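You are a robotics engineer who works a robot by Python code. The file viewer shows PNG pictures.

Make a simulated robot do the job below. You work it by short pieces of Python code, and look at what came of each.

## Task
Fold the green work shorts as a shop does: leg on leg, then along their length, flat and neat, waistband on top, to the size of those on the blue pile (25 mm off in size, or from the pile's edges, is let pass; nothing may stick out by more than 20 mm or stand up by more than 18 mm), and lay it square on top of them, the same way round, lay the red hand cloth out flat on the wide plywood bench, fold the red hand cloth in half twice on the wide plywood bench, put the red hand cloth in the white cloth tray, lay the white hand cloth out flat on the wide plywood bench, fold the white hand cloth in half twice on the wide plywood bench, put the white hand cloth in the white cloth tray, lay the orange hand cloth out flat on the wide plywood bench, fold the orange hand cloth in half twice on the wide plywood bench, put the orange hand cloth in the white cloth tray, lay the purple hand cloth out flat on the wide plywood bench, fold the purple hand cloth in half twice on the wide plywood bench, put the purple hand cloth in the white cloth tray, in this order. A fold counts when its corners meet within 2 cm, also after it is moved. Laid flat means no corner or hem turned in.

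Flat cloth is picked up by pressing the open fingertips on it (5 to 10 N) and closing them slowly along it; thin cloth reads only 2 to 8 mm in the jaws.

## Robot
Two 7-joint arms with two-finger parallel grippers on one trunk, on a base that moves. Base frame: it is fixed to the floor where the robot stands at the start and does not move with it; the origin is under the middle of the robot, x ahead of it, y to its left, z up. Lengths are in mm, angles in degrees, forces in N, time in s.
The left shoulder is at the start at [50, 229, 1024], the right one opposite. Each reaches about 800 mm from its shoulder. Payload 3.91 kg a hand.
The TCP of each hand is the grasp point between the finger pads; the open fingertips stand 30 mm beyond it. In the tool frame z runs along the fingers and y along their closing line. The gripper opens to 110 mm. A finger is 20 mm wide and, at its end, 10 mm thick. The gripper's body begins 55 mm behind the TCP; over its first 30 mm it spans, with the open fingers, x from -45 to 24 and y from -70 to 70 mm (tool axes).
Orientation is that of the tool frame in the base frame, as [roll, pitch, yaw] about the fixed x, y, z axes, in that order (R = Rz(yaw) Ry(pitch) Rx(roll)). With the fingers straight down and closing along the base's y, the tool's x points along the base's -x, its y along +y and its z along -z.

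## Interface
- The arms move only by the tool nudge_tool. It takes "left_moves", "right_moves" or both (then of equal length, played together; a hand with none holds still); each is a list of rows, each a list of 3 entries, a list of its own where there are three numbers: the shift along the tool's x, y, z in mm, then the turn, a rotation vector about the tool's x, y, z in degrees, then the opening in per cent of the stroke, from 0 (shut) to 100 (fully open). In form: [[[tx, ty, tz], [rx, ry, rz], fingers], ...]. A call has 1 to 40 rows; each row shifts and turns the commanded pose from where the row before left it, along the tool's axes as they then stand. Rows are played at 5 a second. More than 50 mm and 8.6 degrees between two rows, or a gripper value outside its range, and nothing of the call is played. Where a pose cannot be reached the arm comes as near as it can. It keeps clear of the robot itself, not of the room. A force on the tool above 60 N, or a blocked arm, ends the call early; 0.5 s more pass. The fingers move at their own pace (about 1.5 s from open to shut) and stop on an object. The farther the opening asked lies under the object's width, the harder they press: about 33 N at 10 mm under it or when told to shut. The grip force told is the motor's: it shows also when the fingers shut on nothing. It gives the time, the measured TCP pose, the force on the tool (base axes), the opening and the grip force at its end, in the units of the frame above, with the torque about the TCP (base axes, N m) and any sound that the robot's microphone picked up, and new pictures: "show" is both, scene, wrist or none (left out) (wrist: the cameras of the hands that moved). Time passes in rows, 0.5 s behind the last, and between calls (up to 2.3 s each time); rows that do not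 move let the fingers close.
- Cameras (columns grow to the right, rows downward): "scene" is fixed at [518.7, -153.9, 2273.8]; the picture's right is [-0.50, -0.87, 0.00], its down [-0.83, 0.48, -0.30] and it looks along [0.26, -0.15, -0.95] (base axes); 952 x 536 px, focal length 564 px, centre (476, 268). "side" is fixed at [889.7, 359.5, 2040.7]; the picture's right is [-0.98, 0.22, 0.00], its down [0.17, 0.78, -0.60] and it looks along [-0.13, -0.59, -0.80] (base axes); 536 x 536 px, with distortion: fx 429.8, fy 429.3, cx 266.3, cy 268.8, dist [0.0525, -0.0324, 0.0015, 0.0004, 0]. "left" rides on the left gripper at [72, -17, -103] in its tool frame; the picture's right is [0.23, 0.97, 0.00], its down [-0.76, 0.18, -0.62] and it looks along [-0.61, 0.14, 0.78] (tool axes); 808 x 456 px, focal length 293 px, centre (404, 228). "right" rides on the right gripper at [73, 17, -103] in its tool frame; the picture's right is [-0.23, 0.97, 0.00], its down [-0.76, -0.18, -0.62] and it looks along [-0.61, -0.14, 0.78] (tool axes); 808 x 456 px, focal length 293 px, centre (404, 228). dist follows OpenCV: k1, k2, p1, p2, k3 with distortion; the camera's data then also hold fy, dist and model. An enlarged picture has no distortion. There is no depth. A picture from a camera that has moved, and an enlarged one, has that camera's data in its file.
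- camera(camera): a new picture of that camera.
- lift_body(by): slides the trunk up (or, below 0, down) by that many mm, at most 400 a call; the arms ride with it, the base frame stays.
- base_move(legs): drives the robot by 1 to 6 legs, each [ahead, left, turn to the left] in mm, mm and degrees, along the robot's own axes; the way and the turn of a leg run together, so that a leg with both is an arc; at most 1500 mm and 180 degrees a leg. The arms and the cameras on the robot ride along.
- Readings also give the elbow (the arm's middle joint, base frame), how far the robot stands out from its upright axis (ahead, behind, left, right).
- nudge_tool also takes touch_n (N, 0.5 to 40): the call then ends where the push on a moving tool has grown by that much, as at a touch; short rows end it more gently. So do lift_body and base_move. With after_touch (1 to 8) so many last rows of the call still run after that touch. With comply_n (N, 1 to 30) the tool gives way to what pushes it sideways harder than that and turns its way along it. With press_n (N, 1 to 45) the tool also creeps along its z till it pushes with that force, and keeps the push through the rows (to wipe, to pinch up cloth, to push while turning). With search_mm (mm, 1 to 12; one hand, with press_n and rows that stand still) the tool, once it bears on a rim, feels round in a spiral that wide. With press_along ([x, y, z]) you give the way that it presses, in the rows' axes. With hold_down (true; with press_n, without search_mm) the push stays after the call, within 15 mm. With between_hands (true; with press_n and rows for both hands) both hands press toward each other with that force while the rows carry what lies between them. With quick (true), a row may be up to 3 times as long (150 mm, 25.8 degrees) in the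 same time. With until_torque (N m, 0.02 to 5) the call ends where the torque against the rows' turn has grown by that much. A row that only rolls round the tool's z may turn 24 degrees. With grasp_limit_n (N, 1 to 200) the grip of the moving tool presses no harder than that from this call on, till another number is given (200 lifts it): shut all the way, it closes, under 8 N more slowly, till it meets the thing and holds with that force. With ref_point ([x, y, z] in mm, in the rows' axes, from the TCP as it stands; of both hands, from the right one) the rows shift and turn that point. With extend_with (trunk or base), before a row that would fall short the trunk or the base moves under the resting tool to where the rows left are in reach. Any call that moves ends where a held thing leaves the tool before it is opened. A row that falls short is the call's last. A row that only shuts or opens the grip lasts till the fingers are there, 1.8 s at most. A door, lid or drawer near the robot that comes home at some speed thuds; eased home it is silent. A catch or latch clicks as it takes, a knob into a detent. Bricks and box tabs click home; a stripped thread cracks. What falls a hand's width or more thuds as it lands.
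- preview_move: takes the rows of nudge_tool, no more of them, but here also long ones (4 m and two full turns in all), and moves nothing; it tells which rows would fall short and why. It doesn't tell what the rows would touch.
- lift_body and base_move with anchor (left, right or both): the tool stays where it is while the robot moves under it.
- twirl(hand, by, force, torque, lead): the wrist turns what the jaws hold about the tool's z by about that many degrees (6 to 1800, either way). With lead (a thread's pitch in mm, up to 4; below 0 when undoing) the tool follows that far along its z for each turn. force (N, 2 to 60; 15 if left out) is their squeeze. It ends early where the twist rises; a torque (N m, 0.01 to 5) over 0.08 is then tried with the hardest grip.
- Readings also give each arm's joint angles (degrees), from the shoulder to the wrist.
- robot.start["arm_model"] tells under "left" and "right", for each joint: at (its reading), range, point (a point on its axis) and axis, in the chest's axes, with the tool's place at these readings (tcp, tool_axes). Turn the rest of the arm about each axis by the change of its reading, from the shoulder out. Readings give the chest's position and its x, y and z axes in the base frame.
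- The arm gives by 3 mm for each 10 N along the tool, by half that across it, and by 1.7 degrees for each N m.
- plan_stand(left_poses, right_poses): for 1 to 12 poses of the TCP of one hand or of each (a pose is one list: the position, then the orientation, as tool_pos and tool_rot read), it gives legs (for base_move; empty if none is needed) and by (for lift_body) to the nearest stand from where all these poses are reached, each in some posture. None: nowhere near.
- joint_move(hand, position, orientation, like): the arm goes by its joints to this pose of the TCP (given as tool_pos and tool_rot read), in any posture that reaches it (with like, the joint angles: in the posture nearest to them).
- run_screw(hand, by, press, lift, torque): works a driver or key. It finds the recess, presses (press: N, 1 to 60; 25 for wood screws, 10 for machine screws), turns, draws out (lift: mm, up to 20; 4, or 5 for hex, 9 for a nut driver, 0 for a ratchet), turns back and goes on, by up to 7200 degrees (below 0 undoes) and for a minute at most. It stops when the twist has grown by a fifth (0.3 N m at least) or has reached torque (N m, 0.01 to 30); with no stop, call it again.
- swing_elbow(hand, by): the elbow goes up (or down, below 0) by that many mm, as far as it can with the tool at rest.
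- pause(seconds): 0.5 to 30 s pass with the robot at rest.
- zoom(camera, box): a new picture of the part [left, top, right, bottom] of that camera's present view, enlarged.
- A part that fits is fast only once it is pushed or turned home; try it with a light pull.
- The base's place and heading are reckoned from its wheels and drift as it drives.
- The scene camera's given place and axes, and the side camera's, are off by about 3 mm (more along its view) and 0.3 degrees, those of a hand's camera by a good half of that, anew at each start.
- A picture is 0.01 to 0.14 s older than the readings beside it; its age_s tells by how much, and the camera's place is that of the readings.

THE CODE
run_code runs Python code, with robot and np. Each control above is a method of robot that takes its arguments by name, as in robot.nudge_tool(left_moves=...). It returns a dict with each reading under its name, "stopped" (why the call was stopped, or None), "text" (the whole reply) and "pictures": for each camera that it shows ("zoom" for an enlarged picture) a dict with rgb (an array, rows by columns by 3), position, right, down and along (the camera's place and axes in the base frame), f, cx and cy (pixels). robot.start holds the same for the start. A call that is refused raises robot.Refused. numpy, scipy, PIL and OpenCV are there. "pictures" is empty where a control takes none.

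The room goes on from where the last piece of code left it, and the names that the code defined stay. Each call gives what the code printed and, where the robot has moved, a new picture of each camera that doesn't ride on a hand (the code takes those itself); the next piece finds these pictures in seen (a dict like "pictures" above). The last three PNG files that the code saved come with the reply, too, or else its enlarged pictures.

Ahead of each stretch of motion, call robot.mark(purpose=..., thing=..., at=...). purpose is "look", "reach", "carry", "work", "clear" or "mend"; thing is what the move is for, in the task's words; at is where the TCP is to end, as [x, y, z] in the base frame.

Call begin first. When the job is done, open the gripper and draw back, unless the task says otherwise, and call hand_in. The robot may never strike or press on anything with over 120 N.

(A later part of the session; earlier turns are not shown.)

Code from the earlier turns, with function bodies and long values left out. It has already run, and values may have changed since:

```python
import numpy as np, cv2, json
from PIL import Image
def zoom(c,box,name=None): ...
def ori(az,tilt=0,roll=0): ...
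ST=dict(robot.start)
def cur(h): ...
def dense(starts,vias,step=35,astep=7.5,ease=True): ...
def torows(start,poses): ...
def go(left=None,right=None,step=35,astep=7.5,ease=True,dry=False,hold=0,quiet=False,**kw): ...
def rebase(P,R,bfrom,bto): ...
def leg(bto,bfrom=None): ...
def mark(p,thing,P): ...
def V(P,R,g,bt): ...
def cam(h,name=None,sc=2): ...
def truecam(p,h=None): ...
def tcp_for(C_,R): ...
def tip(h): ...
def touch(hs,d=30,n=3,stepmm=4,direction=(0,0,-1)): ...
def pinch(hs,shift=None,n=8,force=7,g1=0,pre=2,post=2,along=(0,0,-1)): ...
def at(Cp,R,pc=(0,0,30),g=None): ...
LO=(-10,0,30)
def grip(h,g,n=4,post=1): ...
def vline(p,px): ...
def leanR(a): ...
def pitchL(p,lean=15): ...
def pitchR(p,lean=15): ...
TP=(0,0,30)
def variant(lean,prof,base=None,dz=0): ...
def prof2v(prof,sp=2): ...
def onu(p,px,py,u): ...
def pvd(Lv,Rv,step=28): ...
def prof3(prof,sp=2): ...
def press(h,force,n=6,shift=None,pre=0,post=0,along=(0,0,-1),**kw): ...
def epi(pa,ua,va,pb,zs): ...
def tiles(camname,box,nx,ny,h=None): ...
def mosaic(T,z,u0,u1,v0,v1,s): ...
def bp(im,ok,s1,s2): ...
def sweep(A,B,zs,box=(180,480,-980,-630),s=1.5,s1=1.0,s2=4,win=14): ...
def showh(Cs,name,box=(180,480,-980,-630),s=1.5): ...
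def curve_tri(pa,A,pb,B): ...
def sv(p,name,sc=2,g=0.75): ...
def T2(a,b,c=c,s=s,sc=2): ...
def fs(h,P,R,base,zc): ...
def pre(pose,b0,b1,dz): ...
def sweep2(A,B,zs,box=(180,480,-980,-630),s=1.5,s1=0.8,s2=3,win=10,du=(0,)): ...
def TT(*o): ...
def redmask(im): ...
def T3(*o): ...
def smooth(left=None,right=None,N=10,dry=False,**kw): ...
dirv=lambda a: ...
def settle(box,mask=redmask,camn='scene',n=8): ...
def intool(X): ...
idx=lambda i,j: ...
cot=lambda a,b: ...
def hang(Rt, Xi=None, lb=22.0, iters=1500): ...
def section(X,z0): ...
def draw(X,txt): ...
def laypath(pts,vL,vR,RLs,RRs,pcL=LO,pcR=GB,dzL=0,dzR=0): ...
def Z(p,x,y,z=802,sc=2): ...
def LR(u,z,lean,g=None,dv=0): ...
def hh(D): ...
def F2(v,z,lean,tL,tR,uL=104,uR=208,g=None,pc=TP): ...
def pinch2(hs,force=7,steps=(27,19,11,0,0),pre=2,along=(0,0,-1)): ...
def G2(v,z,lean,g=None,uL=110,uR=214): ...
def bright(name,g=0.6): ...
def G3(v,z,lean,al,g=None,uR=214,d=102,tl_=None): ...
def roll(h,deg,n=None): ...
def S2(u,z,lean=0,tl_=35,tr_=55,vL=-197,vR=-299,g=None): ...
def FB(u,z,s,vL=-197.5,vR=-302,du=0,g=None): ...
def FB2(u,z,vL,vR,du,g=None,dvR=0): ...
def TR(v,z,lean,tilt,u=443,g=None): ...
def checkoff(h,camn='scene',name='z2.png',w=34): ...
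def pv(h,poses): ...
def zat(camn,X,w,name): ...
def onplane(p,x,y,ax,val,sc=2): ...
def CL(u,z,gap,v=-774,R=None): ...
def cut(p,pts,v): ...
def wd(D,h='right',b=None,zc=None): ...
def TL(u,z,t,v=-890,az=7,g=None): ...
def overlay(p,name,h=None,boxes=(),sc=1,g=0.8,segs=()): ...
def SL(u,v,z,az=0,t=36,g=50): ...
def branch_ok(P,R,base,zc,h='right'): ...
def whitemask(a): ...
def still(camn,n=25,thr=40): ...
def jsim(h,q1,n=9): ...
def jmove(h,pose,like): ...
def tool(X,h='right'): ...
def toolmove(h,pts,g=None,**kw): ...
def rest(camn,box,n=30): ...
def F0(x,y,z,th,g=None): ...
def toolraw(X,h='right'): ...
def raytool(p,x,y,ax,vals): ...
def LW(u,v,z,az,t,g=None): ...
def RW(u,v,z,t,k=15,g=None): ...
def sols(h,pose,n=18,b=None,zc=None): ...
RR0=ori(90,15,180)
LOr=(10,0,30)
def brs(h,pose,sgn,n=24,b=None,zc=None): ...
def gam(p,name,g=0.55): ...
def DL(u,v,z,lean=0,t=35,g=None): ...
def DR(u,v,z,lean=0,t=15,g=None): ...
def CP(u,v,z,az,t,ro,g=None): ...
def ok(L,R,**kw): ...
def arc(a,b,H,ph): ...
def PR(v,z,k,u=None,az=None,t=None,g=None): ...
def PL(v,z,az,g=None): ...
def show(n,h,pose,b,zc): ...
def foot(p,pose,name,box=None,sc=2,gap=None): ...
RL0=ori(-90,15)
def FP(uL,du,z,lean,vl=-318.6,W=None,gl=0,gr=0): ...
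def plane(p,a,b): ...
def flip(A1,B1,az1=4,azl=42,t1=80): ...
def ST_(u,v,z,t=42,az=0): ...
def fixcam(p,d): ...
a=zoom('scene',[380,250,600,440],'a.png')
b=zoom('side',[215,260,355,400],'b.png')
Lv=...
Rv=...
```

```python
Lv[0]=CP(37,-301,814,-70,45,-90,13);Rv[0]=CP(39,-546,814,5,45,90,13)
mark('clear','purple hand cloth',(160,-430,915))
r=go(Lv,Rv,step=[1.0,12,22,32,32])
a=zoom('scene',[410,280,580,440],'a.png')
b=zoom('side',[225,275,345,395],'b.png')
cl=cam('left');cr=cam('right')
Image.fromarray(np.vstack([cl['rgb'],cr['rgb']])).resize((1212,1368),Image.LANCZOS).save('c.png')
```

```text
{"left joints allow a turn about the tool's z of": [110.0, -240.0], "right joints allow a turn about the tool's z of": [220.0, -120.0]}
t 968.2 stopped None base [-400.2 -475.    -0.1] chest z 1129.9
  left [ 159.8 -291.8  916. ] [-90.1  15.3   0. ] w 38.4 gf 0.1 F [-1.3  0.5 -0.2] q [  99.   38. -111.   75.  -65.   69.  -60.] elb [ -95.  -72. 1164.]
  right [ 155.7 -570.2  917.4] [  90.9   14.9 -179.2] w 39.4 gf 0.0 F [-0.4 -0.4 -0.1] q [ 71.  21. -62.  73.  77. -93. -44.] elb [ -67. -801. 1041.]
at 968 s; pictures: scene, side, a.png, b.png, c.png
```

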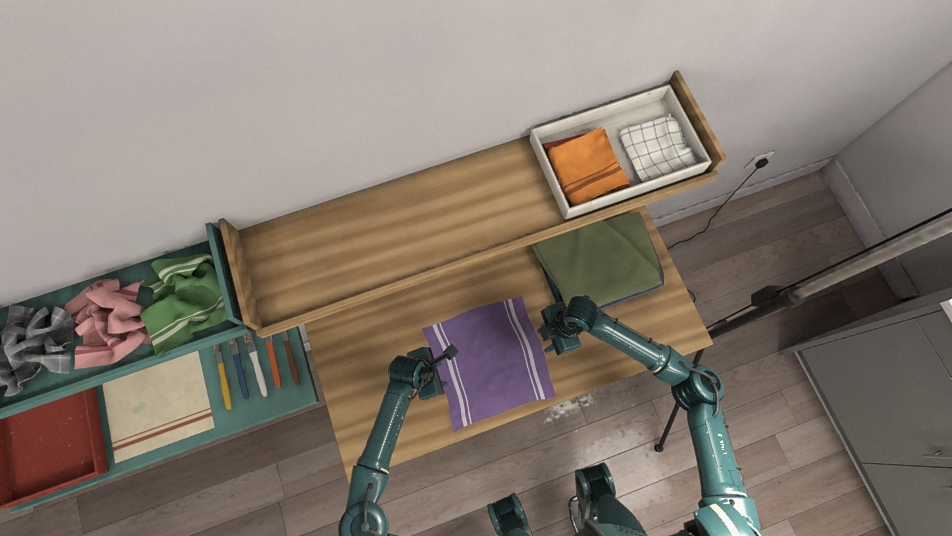

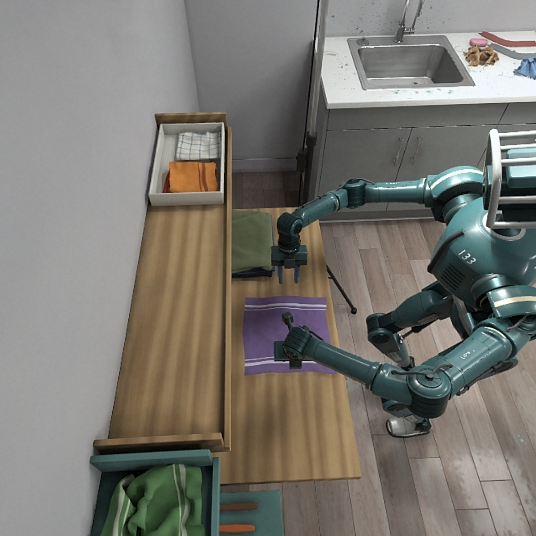

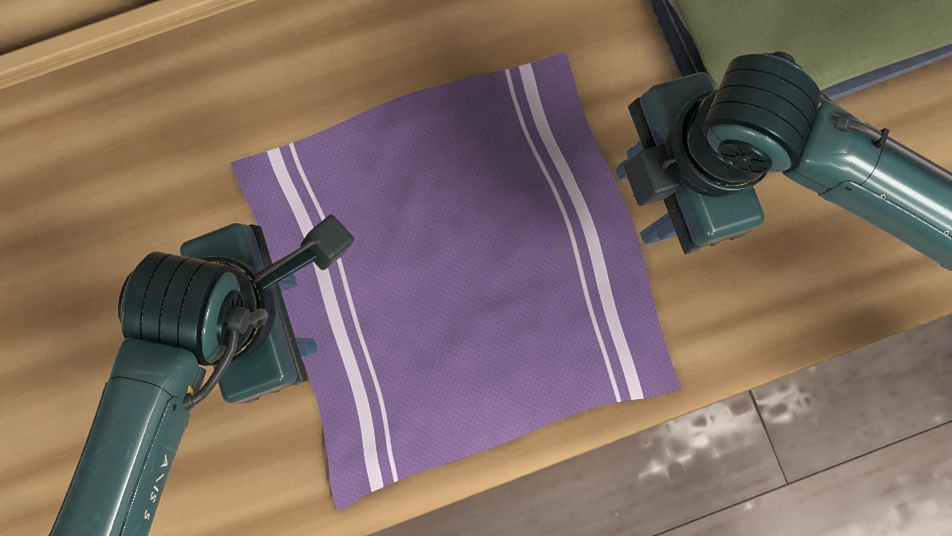

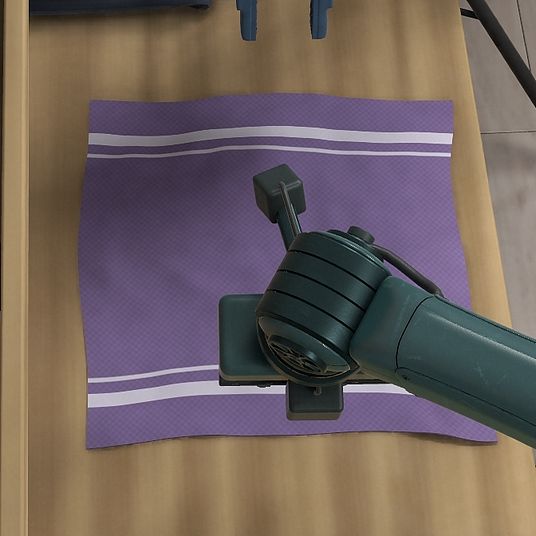

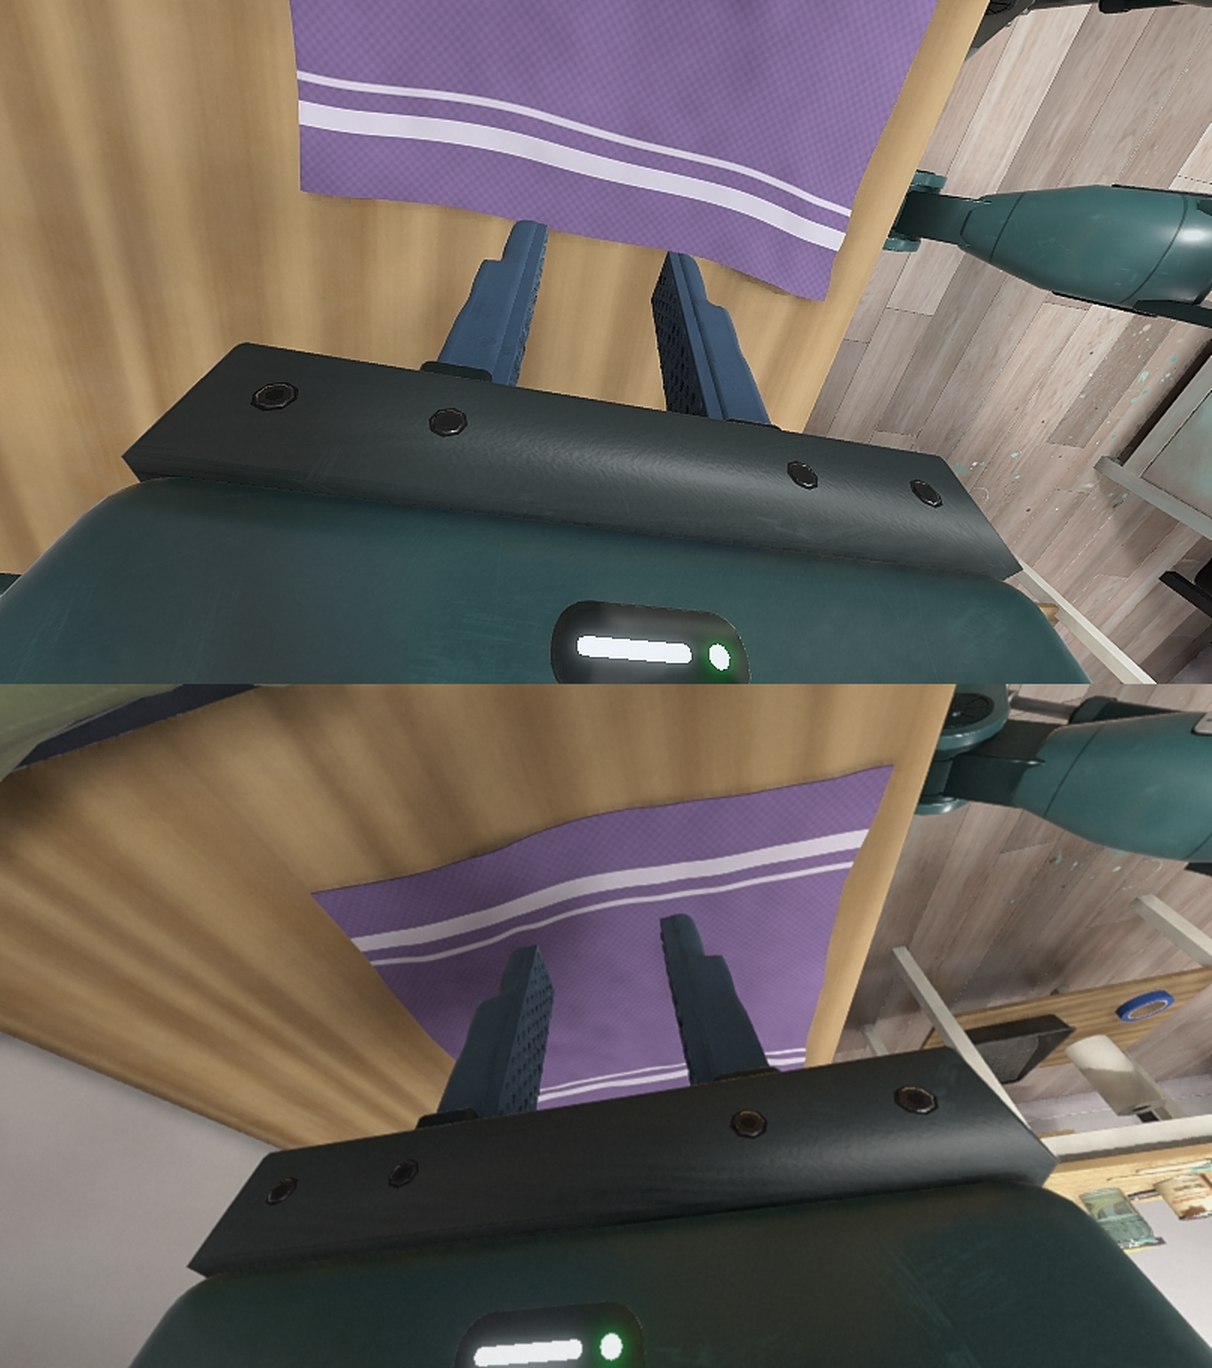

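```python
ctl=truecam(cl,'left');ctr=truecam(cr,'right')
for nm,pa,pb in (('BL',(231,162),(86,449)),('BR',(567,52),(90,99)),('FR',(681,390),(454,101)),('FL',(337,511),(497,441))):
    print(nm,T3((a,*pa,1),(b,*pb,1)),Z(a,*pa,z=802,sc=1),Z(b,*pb,z=802,sc=1))
print('left cam',[Z(ctl,x,y,z=802,sc=1.5) for x,y in ((301,190),(430,206),(600,238),(720,265),(826,300))])
print('right cam',[Z(ctr,x,y-684,z=802,sc=1.5) for x,y in ((313,894),(480,852),(600,816),(760,789),(894,765))])
print(T3((a,337,511,1),(ctl,826,300,1.5)),T3((a,231,162,1),(ctl,301,190,1.5)),T3((a,681,390,1),(ctr,894,765-684,1.5)),T3((a,567,52,1),(ctr,313,894-684,1.5)))
z=zoom('left',[440,140,600,230],'c.png')
```

```text
BL (array([ 302.6, -291.8,  805.4]), [1.0, 1.0]) [ 304.2 -292.   802. ] [ 301.8 -292.8  802. ]
BR (array([ 294.3, -572.6,  810.1]), [0.6, 0.6]) [ 296.6 -574.2  802. ] [ 294.  -577.7  802. ]
FR (array([  17.7, -556.2,  812.9]), [1.5, 1.5]) [  19.3 -558.5  802. ] [  14.1 -562.5  802. ]
FL (array([  24.3, -282.4,  810.1]), [1.4, 1.4]) [  25.8 -282.8  802. ] [  21.4 -285.2  802. ]
left cam [array([ 302.2, -288.2,  802. ]), array([ 242.2, -293.6,  802. ]), array([ 156. , -295.8,  802. ]), array([  88.8, -295.2,  802. ]), array([  21.8, -288.4,  802. ])]
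right cam [array([ 303.3, -561.3,  802. ]), array([ 211.9, -561.6,  802. ]), array([ 151.8, -564.4,  802. ]), array([  79.7, -558.6,  802. ]), array([  22.4, -554.6,  802. ])]
(array([  24.9, -286. ,  805.7]), [3.2, 3.2]) (array([ 303. , -290.1,  802.5]), [2.2, 2.2]) (array([  21.1, -556.7,  803.2]), [2.5, 2.5]) (array([ 292. , -570.4,  817.5]), [1.7, 1.7])
at 968 s; pictures: c.png
```

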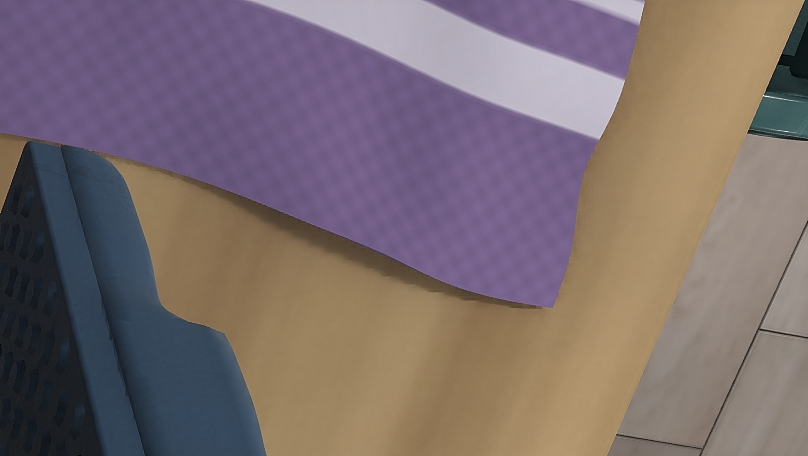

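```python
Lv=[at((162,-303,830),RL0,LO,36),at((162,-306,806),RL0,LO,36)]
Rv=[at((162,-557,830),RR0,LOr,36),at((162.5,-554,806),RR0,LOr,36)]
if ok(Lv,Rv,step=[25,10]):
    mark('reach','purple hand cloth',(162,-430,835))
    r=go(Lv,Rv,step=[25,10],quiet=True)
    if not r['stopped']:
        r=pinch2(['left','right'],7,(29,22,16,11,0,0))
a=zoom('scene',[410,280,580,440],'a.png')
cl=cam('left');cr=cam('right')
Image.fromarray(np.vstack([cl['rgb'],cr['rgb']])).resize((1212,1368),Image.LANCZOS).save('c.png')
```

```text
rows 7 {'left': {('fing', 'bench'): (6, 6)}, 'right': {('fing', 'bench'): (6, 6)}}
every row is in reach
{"left joints allow a turn about the tool's z of": [110.0, -240.0], "right joints allow a turn about the tool's z of": [250.0, -120.0]}
{'left_mean force': [-0.52, 0.89, 6.25], 'right_mean force': [-0.67, -0.07, 6.7]}
t 977.6 stopped None base [-400.2 -475.    -0.1] chest z 1130.2
  left [ 162.2 -310.3  832.4] [-89.1  14.8   0.8] w 2.6 gf 5.4 F [0.7 0.2 5.5] q [  90.   33. -112.   70.  -69.   61.  -60.] elb [ -80.  -94. 1121.]
  right [ 162.8 -549.   834. ] [ 87.7  15.3 177.8] w 2.6 gf 5.7 F [-0.6 -0.2  8.4] q [ 64.  17. -65.  65.  72. -83. -48.] elb [ -73. -777. 1006.]
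left LO [ 162.3 -308.3  800.8] tip [ 162.3 -317.9  803.4]
right LO [ 163.1 -531.5  807.7] tip [ 163.1 -541.1  805.1]
at 978 s; pictures: scene, side, a.png, c.png
```

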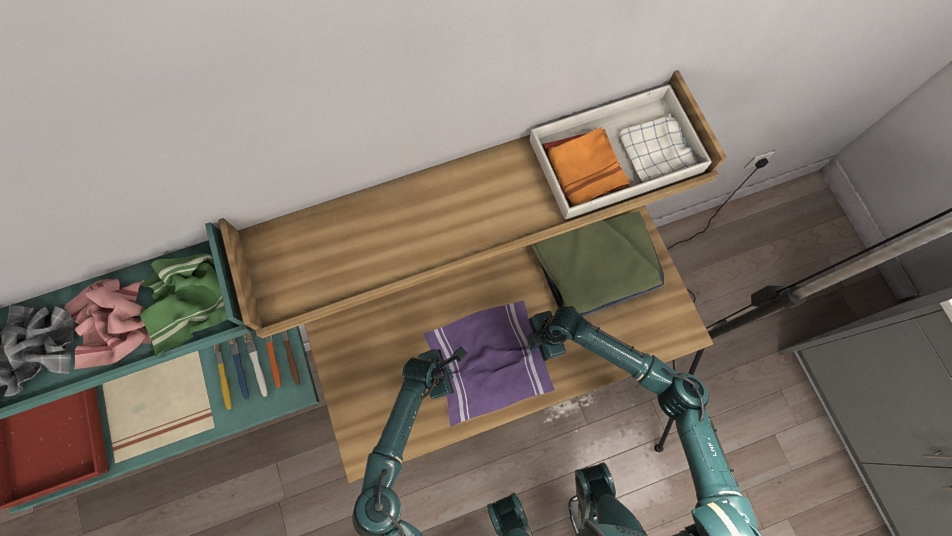

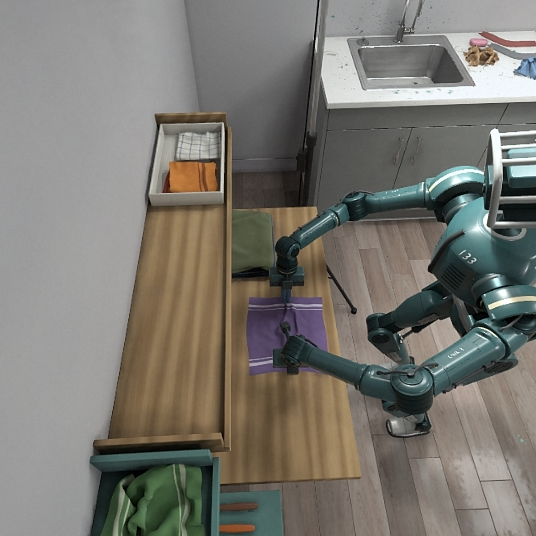

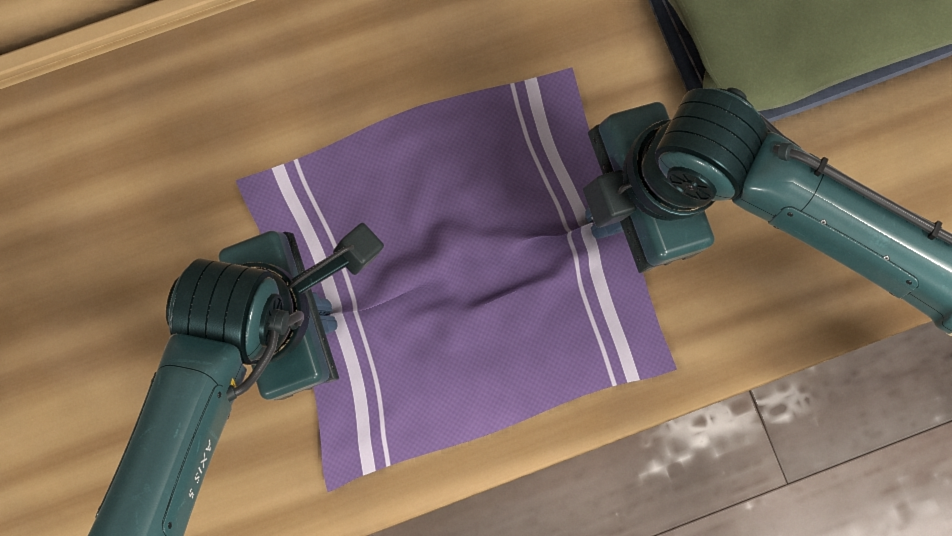

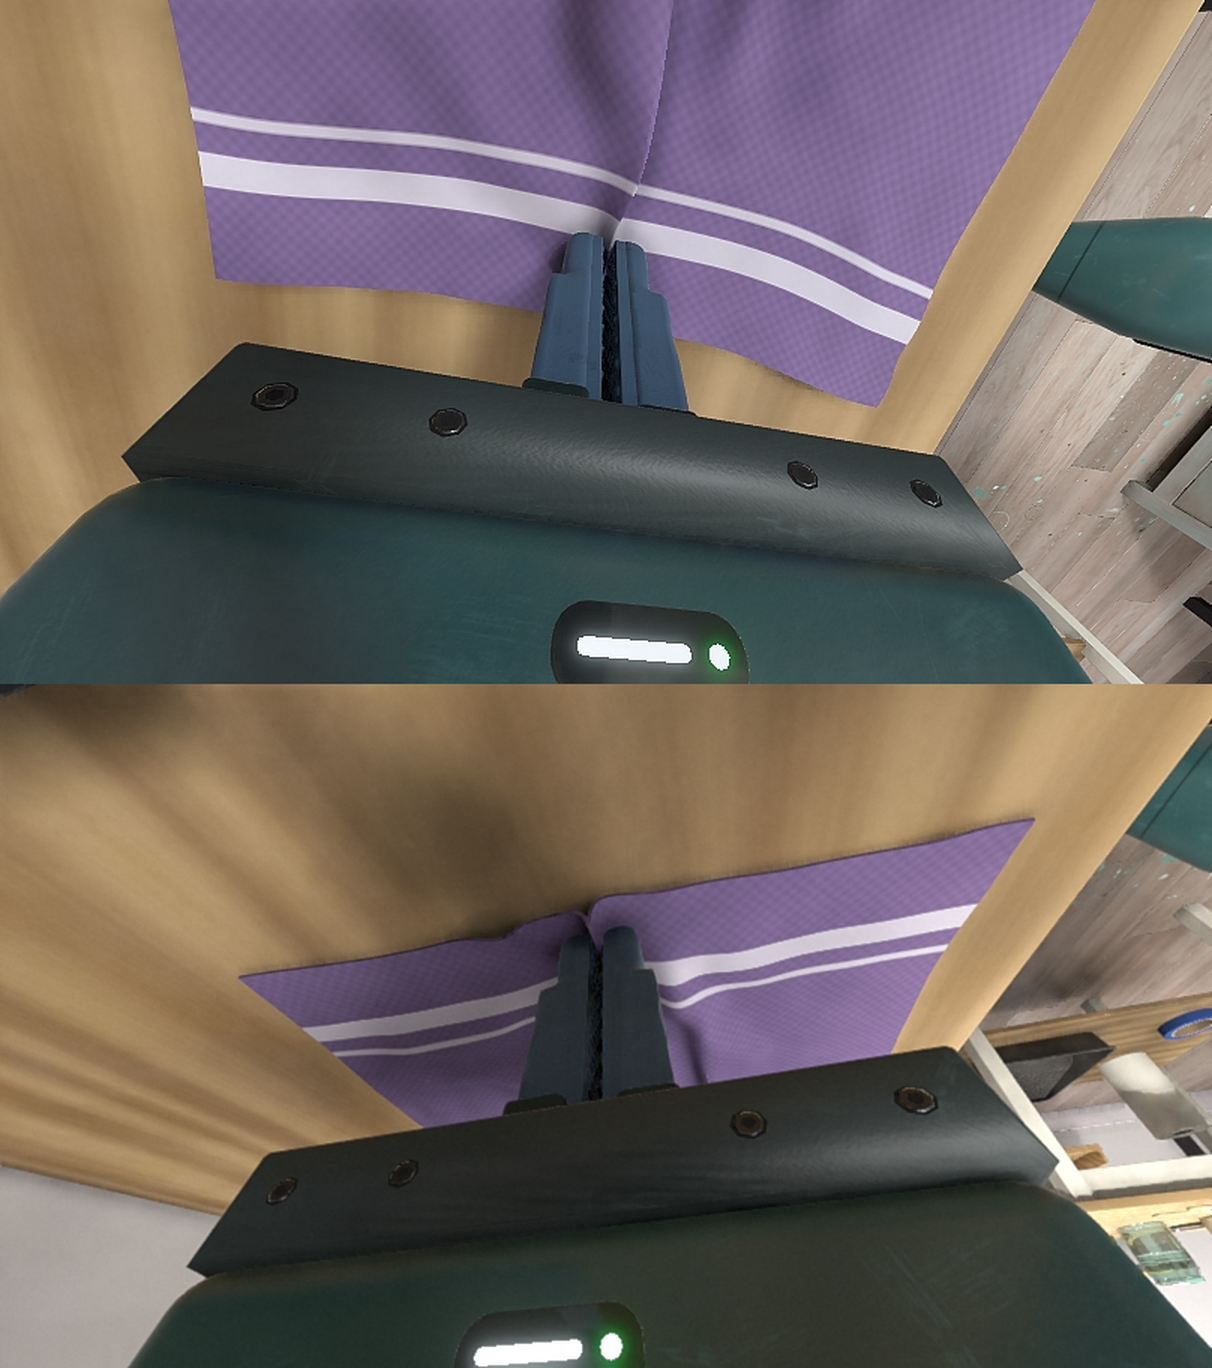

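```python
ctl=truecam(cl,'left');ctr=truecam(cr,'right')
print([Z(ctl,x,y,z=802,sc=1.5) for x,y in ((216,277),(878,406))],[Z(ctr,x,y-684,z=802,sc=1.5) for x,y in ((239,977),(1035,819))])
Wd=float(np.linalg.norm((tip('left')-tip('right'))[:2]));vl=float(tip('left')[1]);print(Wd,vl)
tab=[(150,1,835,0),(125,0,890,0),(60,0,940,0),(-15,0,945,0),(-34,6,918,-3),(-22,18,885,-7),(18,38,856,-10),(62,50,828,-10)]
PP=[FP(*t,vl=vl) for t in tab];Lv=[p[0] for p in PP];Rv=[p[1] for p in PP]
stp=[14,24,28,24,14,14,18,16]
if ok(Lv,Rv,step=stp):
    mark('work','purple hand cloth',(110,-430,845))
    r=go(Lv,Rv,step=stp)
a=zoom('scene',[420,320,600,470],'a.png')
b=zoom('side',[255,270,375,390],'b.png')
cl=cam('left');cr=cam('right')
Image.fromarray(np.vstack([cl['rgb'],cr['rgb']])).resize((1212,1368),Image.LANCZOS).save('c.png')
```

```text
[array([ 287.1, -288.5,  802. ]), array([  38.7, -285.6,  802. ])] [array([ 291.9, -561.2,  802. ]), array([  35.7, -555.7,  802. ])]
223.1978520082669 -317.9242602914492
rows 26 {'left': {('fing', 'bench'): (4, 0)}, 'right': {('fing', 'bench'): (5, 0)}}
every row is in reach
{"left joints allow a turn about the tool's z of": [140.0, -220.0], "right joints allow a turn about the tool's z of": [230.0, -110.0]}
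t 983.3 stopped None base [-400.2 -475.    -0.1] chest z 1129.3
  left [  65.1 -308.9  852.6] [-109.9   18.3  -34. ] w 2.5 gf 4.5 F [-0.4  1.   0. ] q [  95.   45. -115.   94.  -69.   61.  -36.] elb [-119.  -38. 1141.]
  right [ 119.  -543.3  854.3] [ 137.6   18.1 -143.8] w 2.5 gf 5.7 F [-0.8 -0.5 -0.4] q [ 68.  15. -68.  65.  82. -95. -56.] elb [ -65. -769. 1021.]
at 984 s; pictures: scene, side, a.png, b.png, c.png
```

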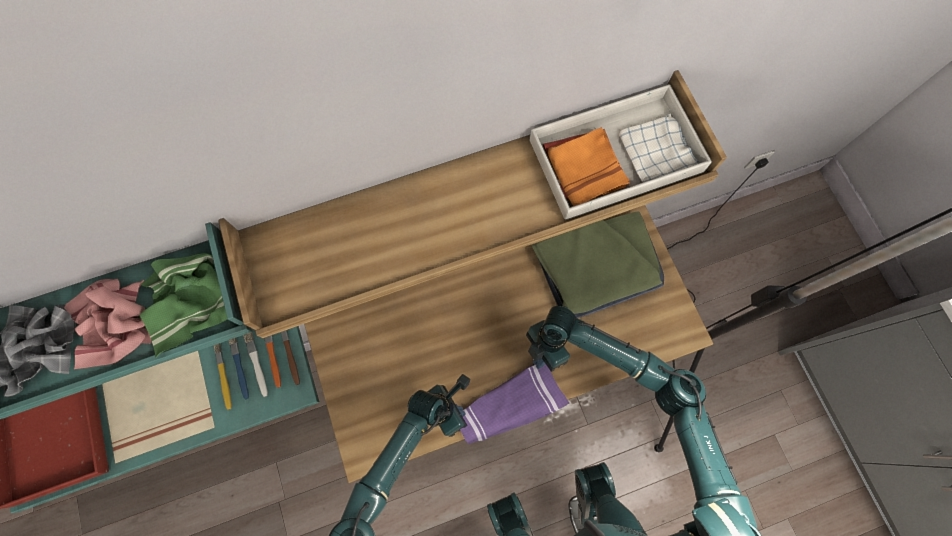

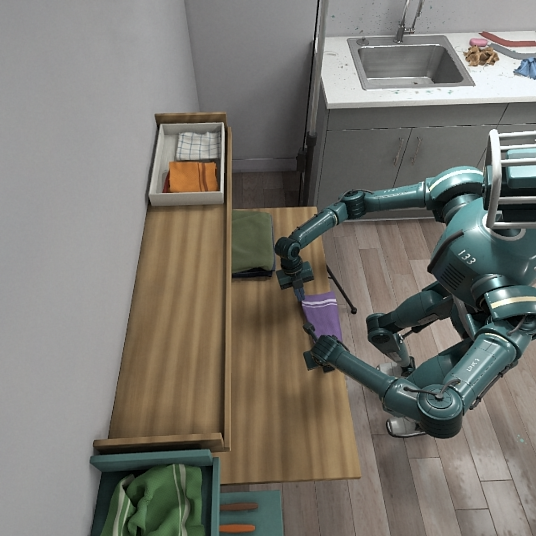

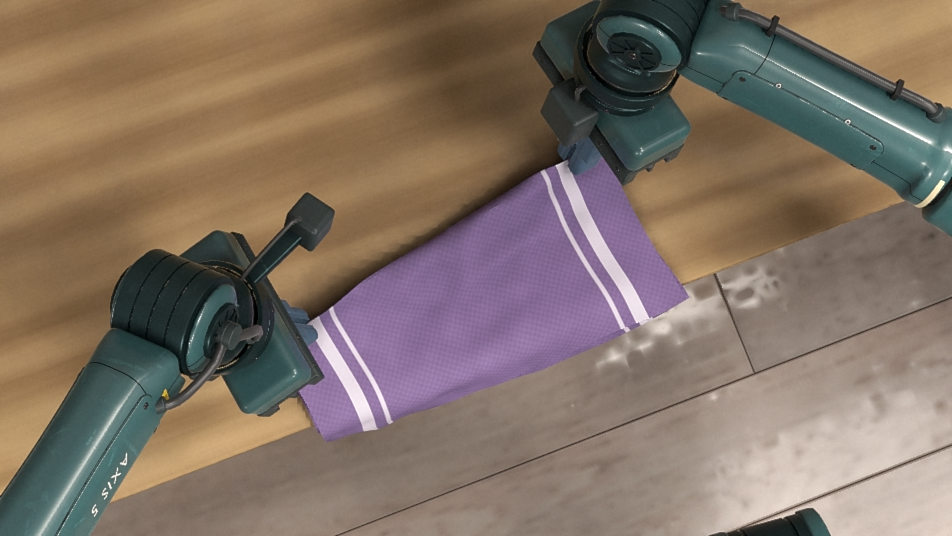

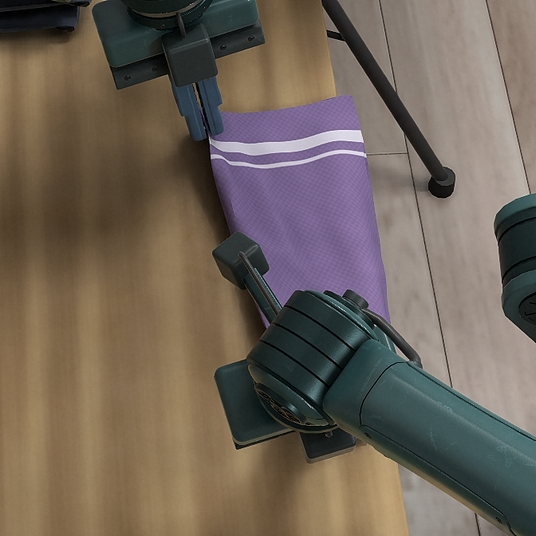

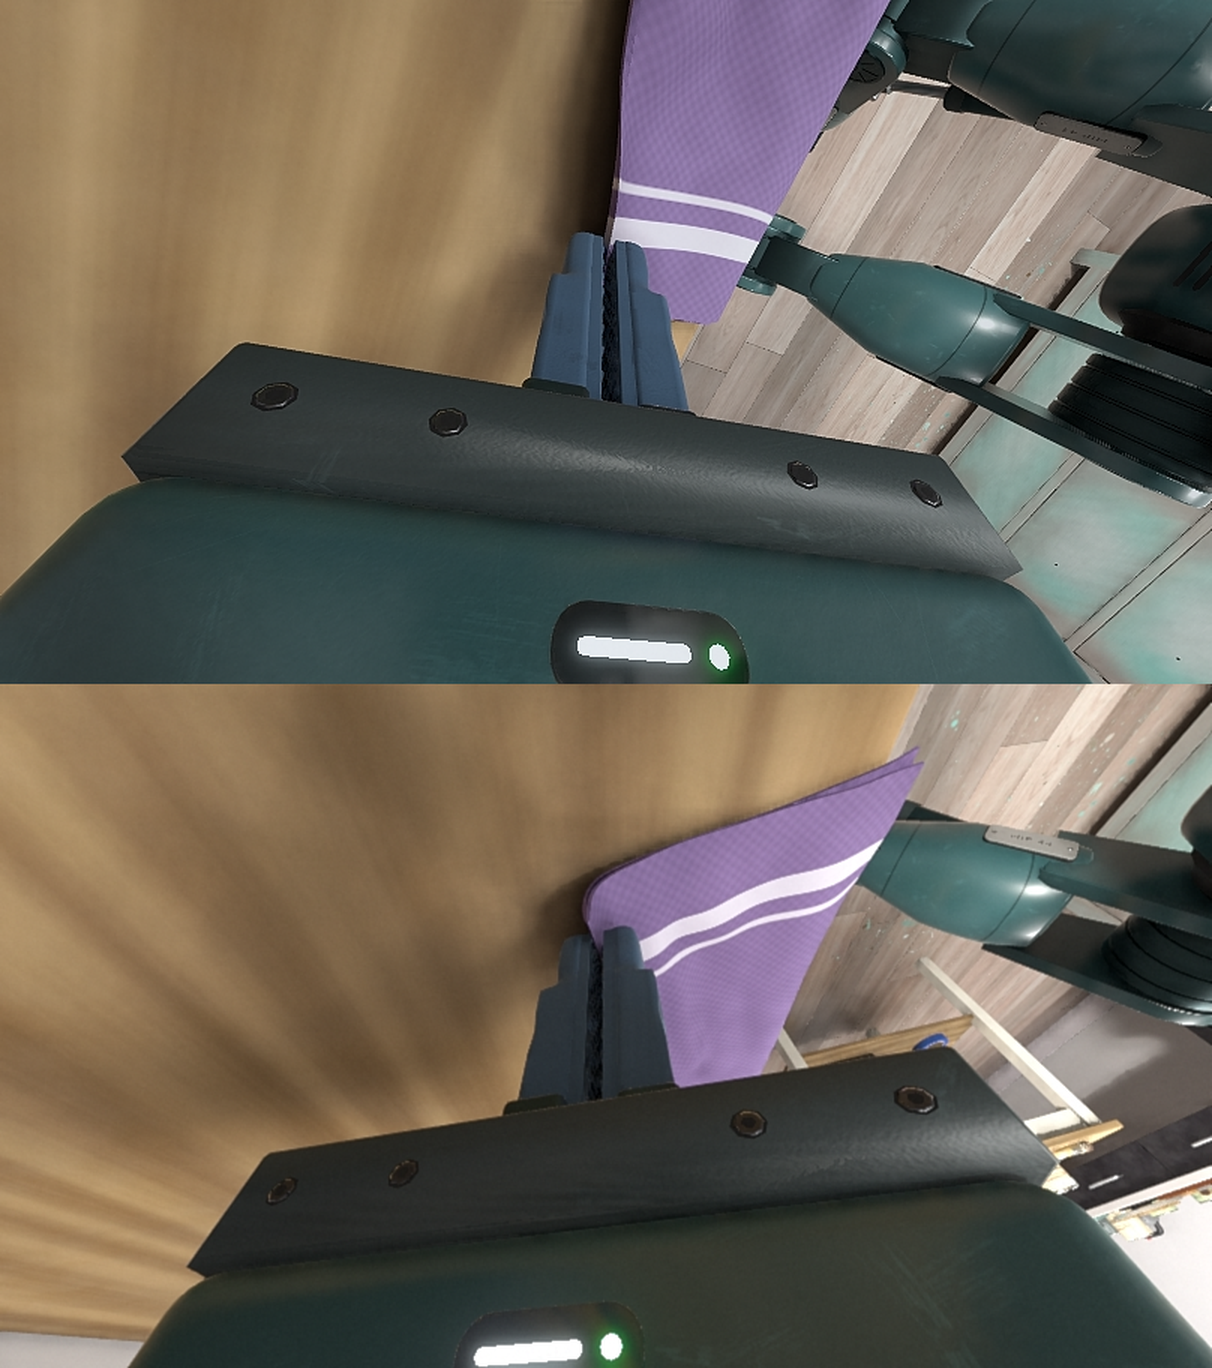

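```python
PP=[FP(88,43,817,-10,vl=vl),FP(103,38,813,-10,vl=vl)];Lv=[p[0] for p in PP];Rv=[p[1] for p in PP]
r=go(Lv,Rv,step=[13,8])
a=zoom('scene',[440,330,590,460],'a.png')
b=zoom('side',[265,275,365,385],'b.png')
cl=cam('left');cr=cam('right')
Image.fromarray(np.vstack([cl['rgb'],cr['rgb']])).resize((1212,1368),Image.LANCZOS).save('c.png')
```

```text
{"left joints allow a turn about the tool's z of": [130.0, -230.0], "right joints allow a turn about the tool's z of": [230.0, -110.0]}
t 985.8 stopped None base [-400.2 -475.    -0.1] chest z 1129.4
  left [ 106.6 -309.6  841.6] [-114.    18.   -35.5] w 2.5 gf 5.6 F [-0.5  0.8 -0.1] q [  92.   38. -114.   81.  -65.   64.  -46.] elb [ -96.  -68. 1132.]
  right [ 147.1 -544.4  842.2] [ 132.2   18.2 -146.7] w 2.5 gf 5.3 F [-0.5 -0.7 -0.5] q [ 69.  12. -68.  54.  81. -93. -60.] elb [ -60. -750. 1025.]
at 986 s; pictures: scene, side, a.png, b.png, c.png
```

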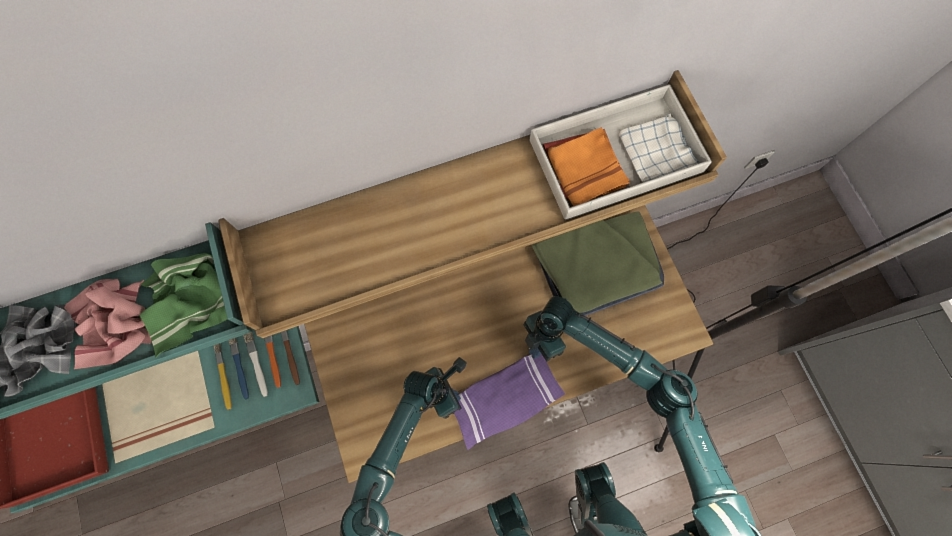

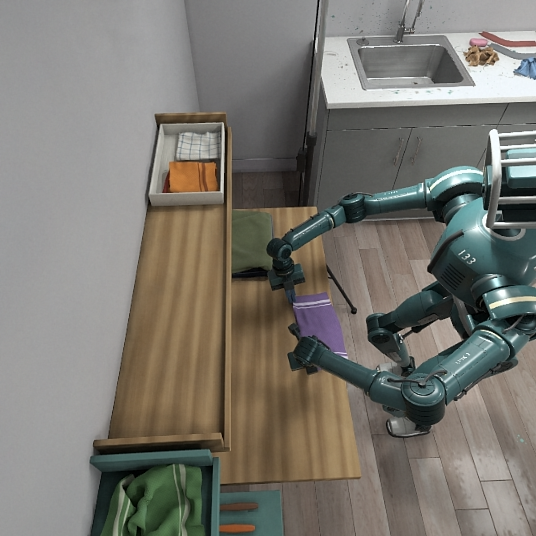

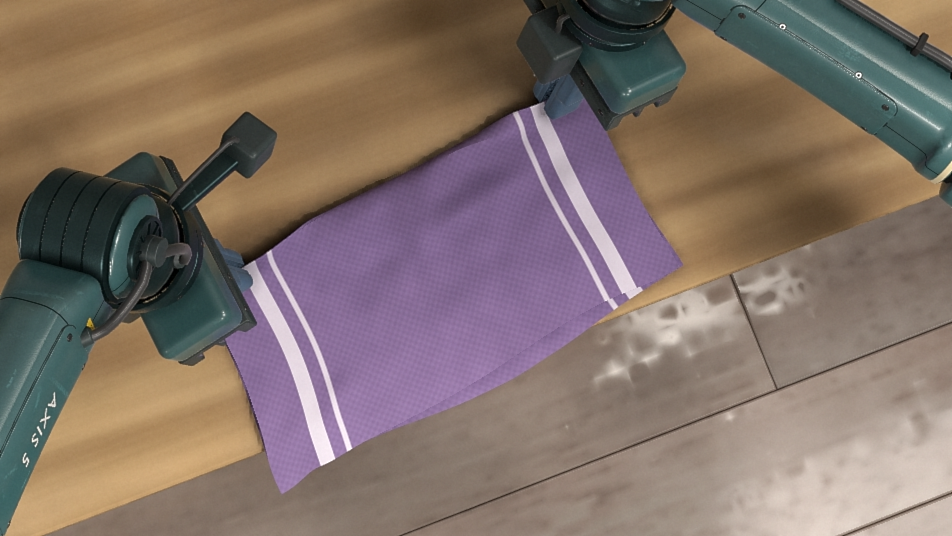

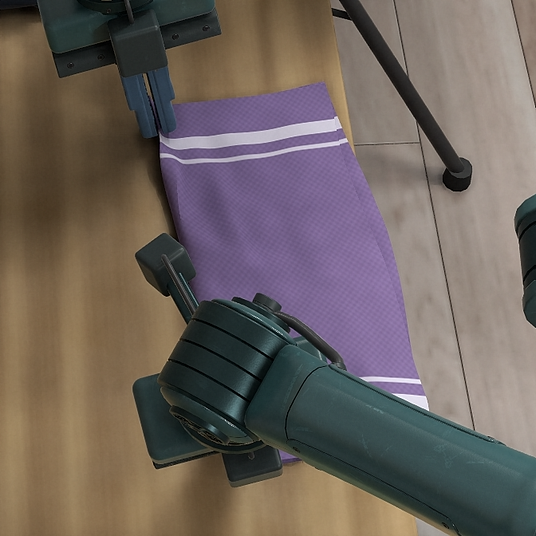

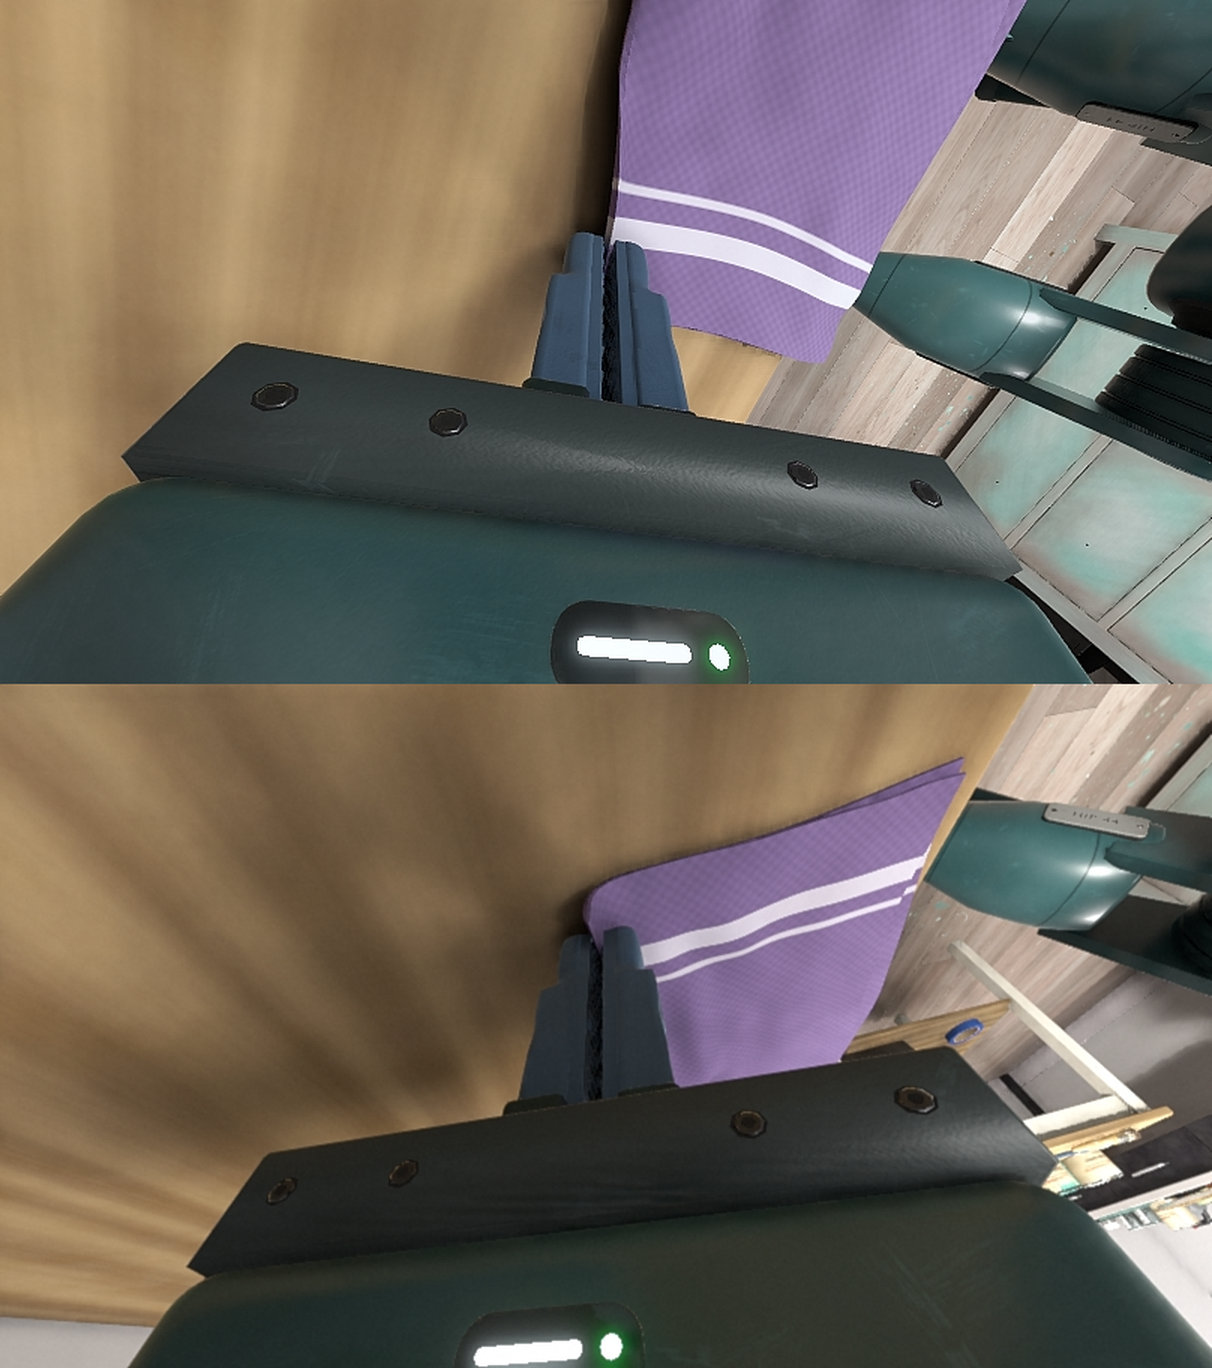

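```python
ctl=truecam(cl,'left');ctr=truecam(cr,'right')
print('right pair',[Z(ctr,x,y-684,z=z,sc=1.5) for x,y,z in ((962,757,802),(965,772,804))],'scene',Z(a,683,264,z=803,sc=1))
print('left corner',T3((a,283,494,1),(ctl,822,362,1.5)),[Z(a,283,494,z=z,sc=1) for z in (785,795,803)],[Z(ctl,822,362,z=z,sc=1.5) for z in (785,795,803)])
print('front edge',[Z(a,x,y,z=800,sc=1) for x,y in ((262,452),(326,463),(420,418),(520,375),(615,308))])
z1=zoom('scene',[455,425,495,455],'a.png')
z2=zoom('left',[470,170,610,260],'c.png')
print(tip('left'),tip('right'))
```

```text
right pair [array([  20.3, -579.1,  802. ]), array([  18.2, -575.2,  804. ])] scene [  16.9 -582.3  803. ]
left corner (array([ -26.1, -305.5,  794.5]), [2.2, 2.2]) [array([ -25.7, -303.1,  785. ]), array([ -25.7, -303.3,  795. ]), array([ -25.6, -303.4,  803. ])] [array([ -37.1, -305.4,  785. ]), array([ -26. , -307.8,  795. ]), array([ -17.1, -309.7,  803. ])]
front edge [array([   1.5, -299.6,  800. ]), array([ -17.8, -333.9,  800. ]), array([ -12.8, -396.7,  800. ]), array([ -10.2, -463.3,  800. ]), array([   6.8, -533.1,  800. ])]
[ 102.8 -318.1  813.1] [ 140.8 -537.5  813.7]
at 986 s; pictures: a.png, c.png
```

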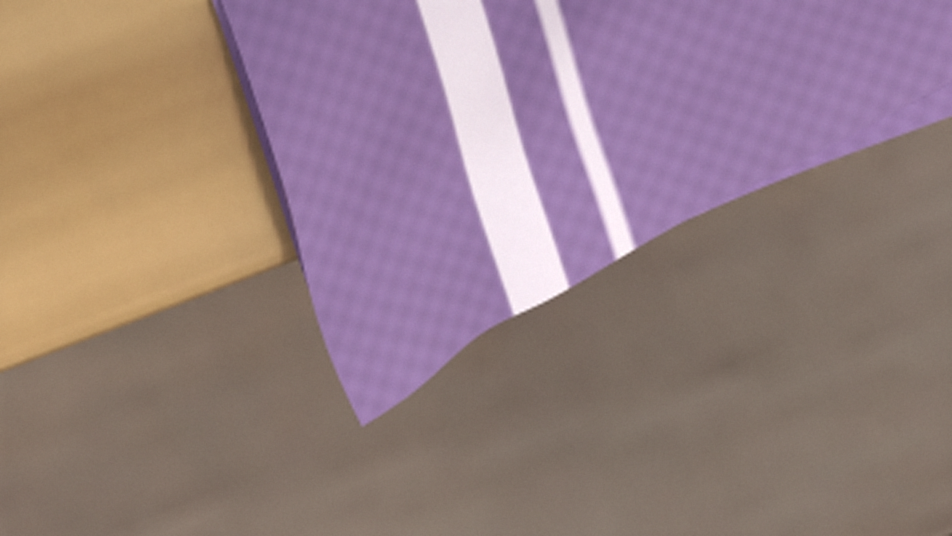

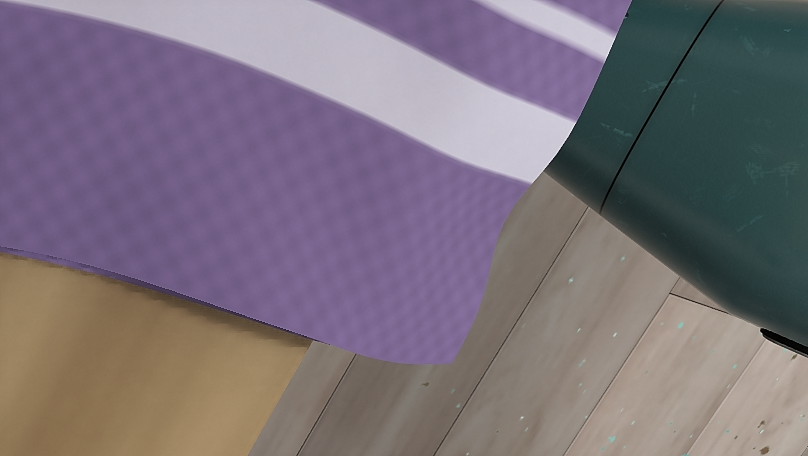

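```python
P_,R_=cur('right');t0=tip('right')
Rv=[at(t0+[0,0,2],R_,TP,16),at(t0+[2,-2,32],R_,TP,22),CP(85,-515,900,-20,22,10,28),CP(25,-470,900,25,50,0,34),CP(-56,-345,842,12,78,-75,40),CP(-52,-327,806,10,84,-86,40)]
if ok(None,Rv,step=[1,16,32,35,35,22]):
    mark('reach','purple hand cloth',(-34,-322,800))
    r=go(None,Rv,step=[1,16,32,35,35,22])
    cr=cam('right','c.png');cl=zoom('left',[430,140,690,290],'b.png')
    a=zoom('scene',[440,330,590,460],'a.png')
```

```text
rows 34 {'right': {('fing', 'bench'): (9, 0)}}
right hand would fall short: row 28, 29, 30 (row 28: the arm would meet the robot's body; short by 6.0 mm and 2.0 degrees; no clear posture reaches the last pose from here; it does with the base -71.0 mm ahead and 71.0 to the left and the trunk moved by -300.0; with extend_with the robot looks for a place from which the rows are in reach)
at 986 s; pictures: scene, side
```

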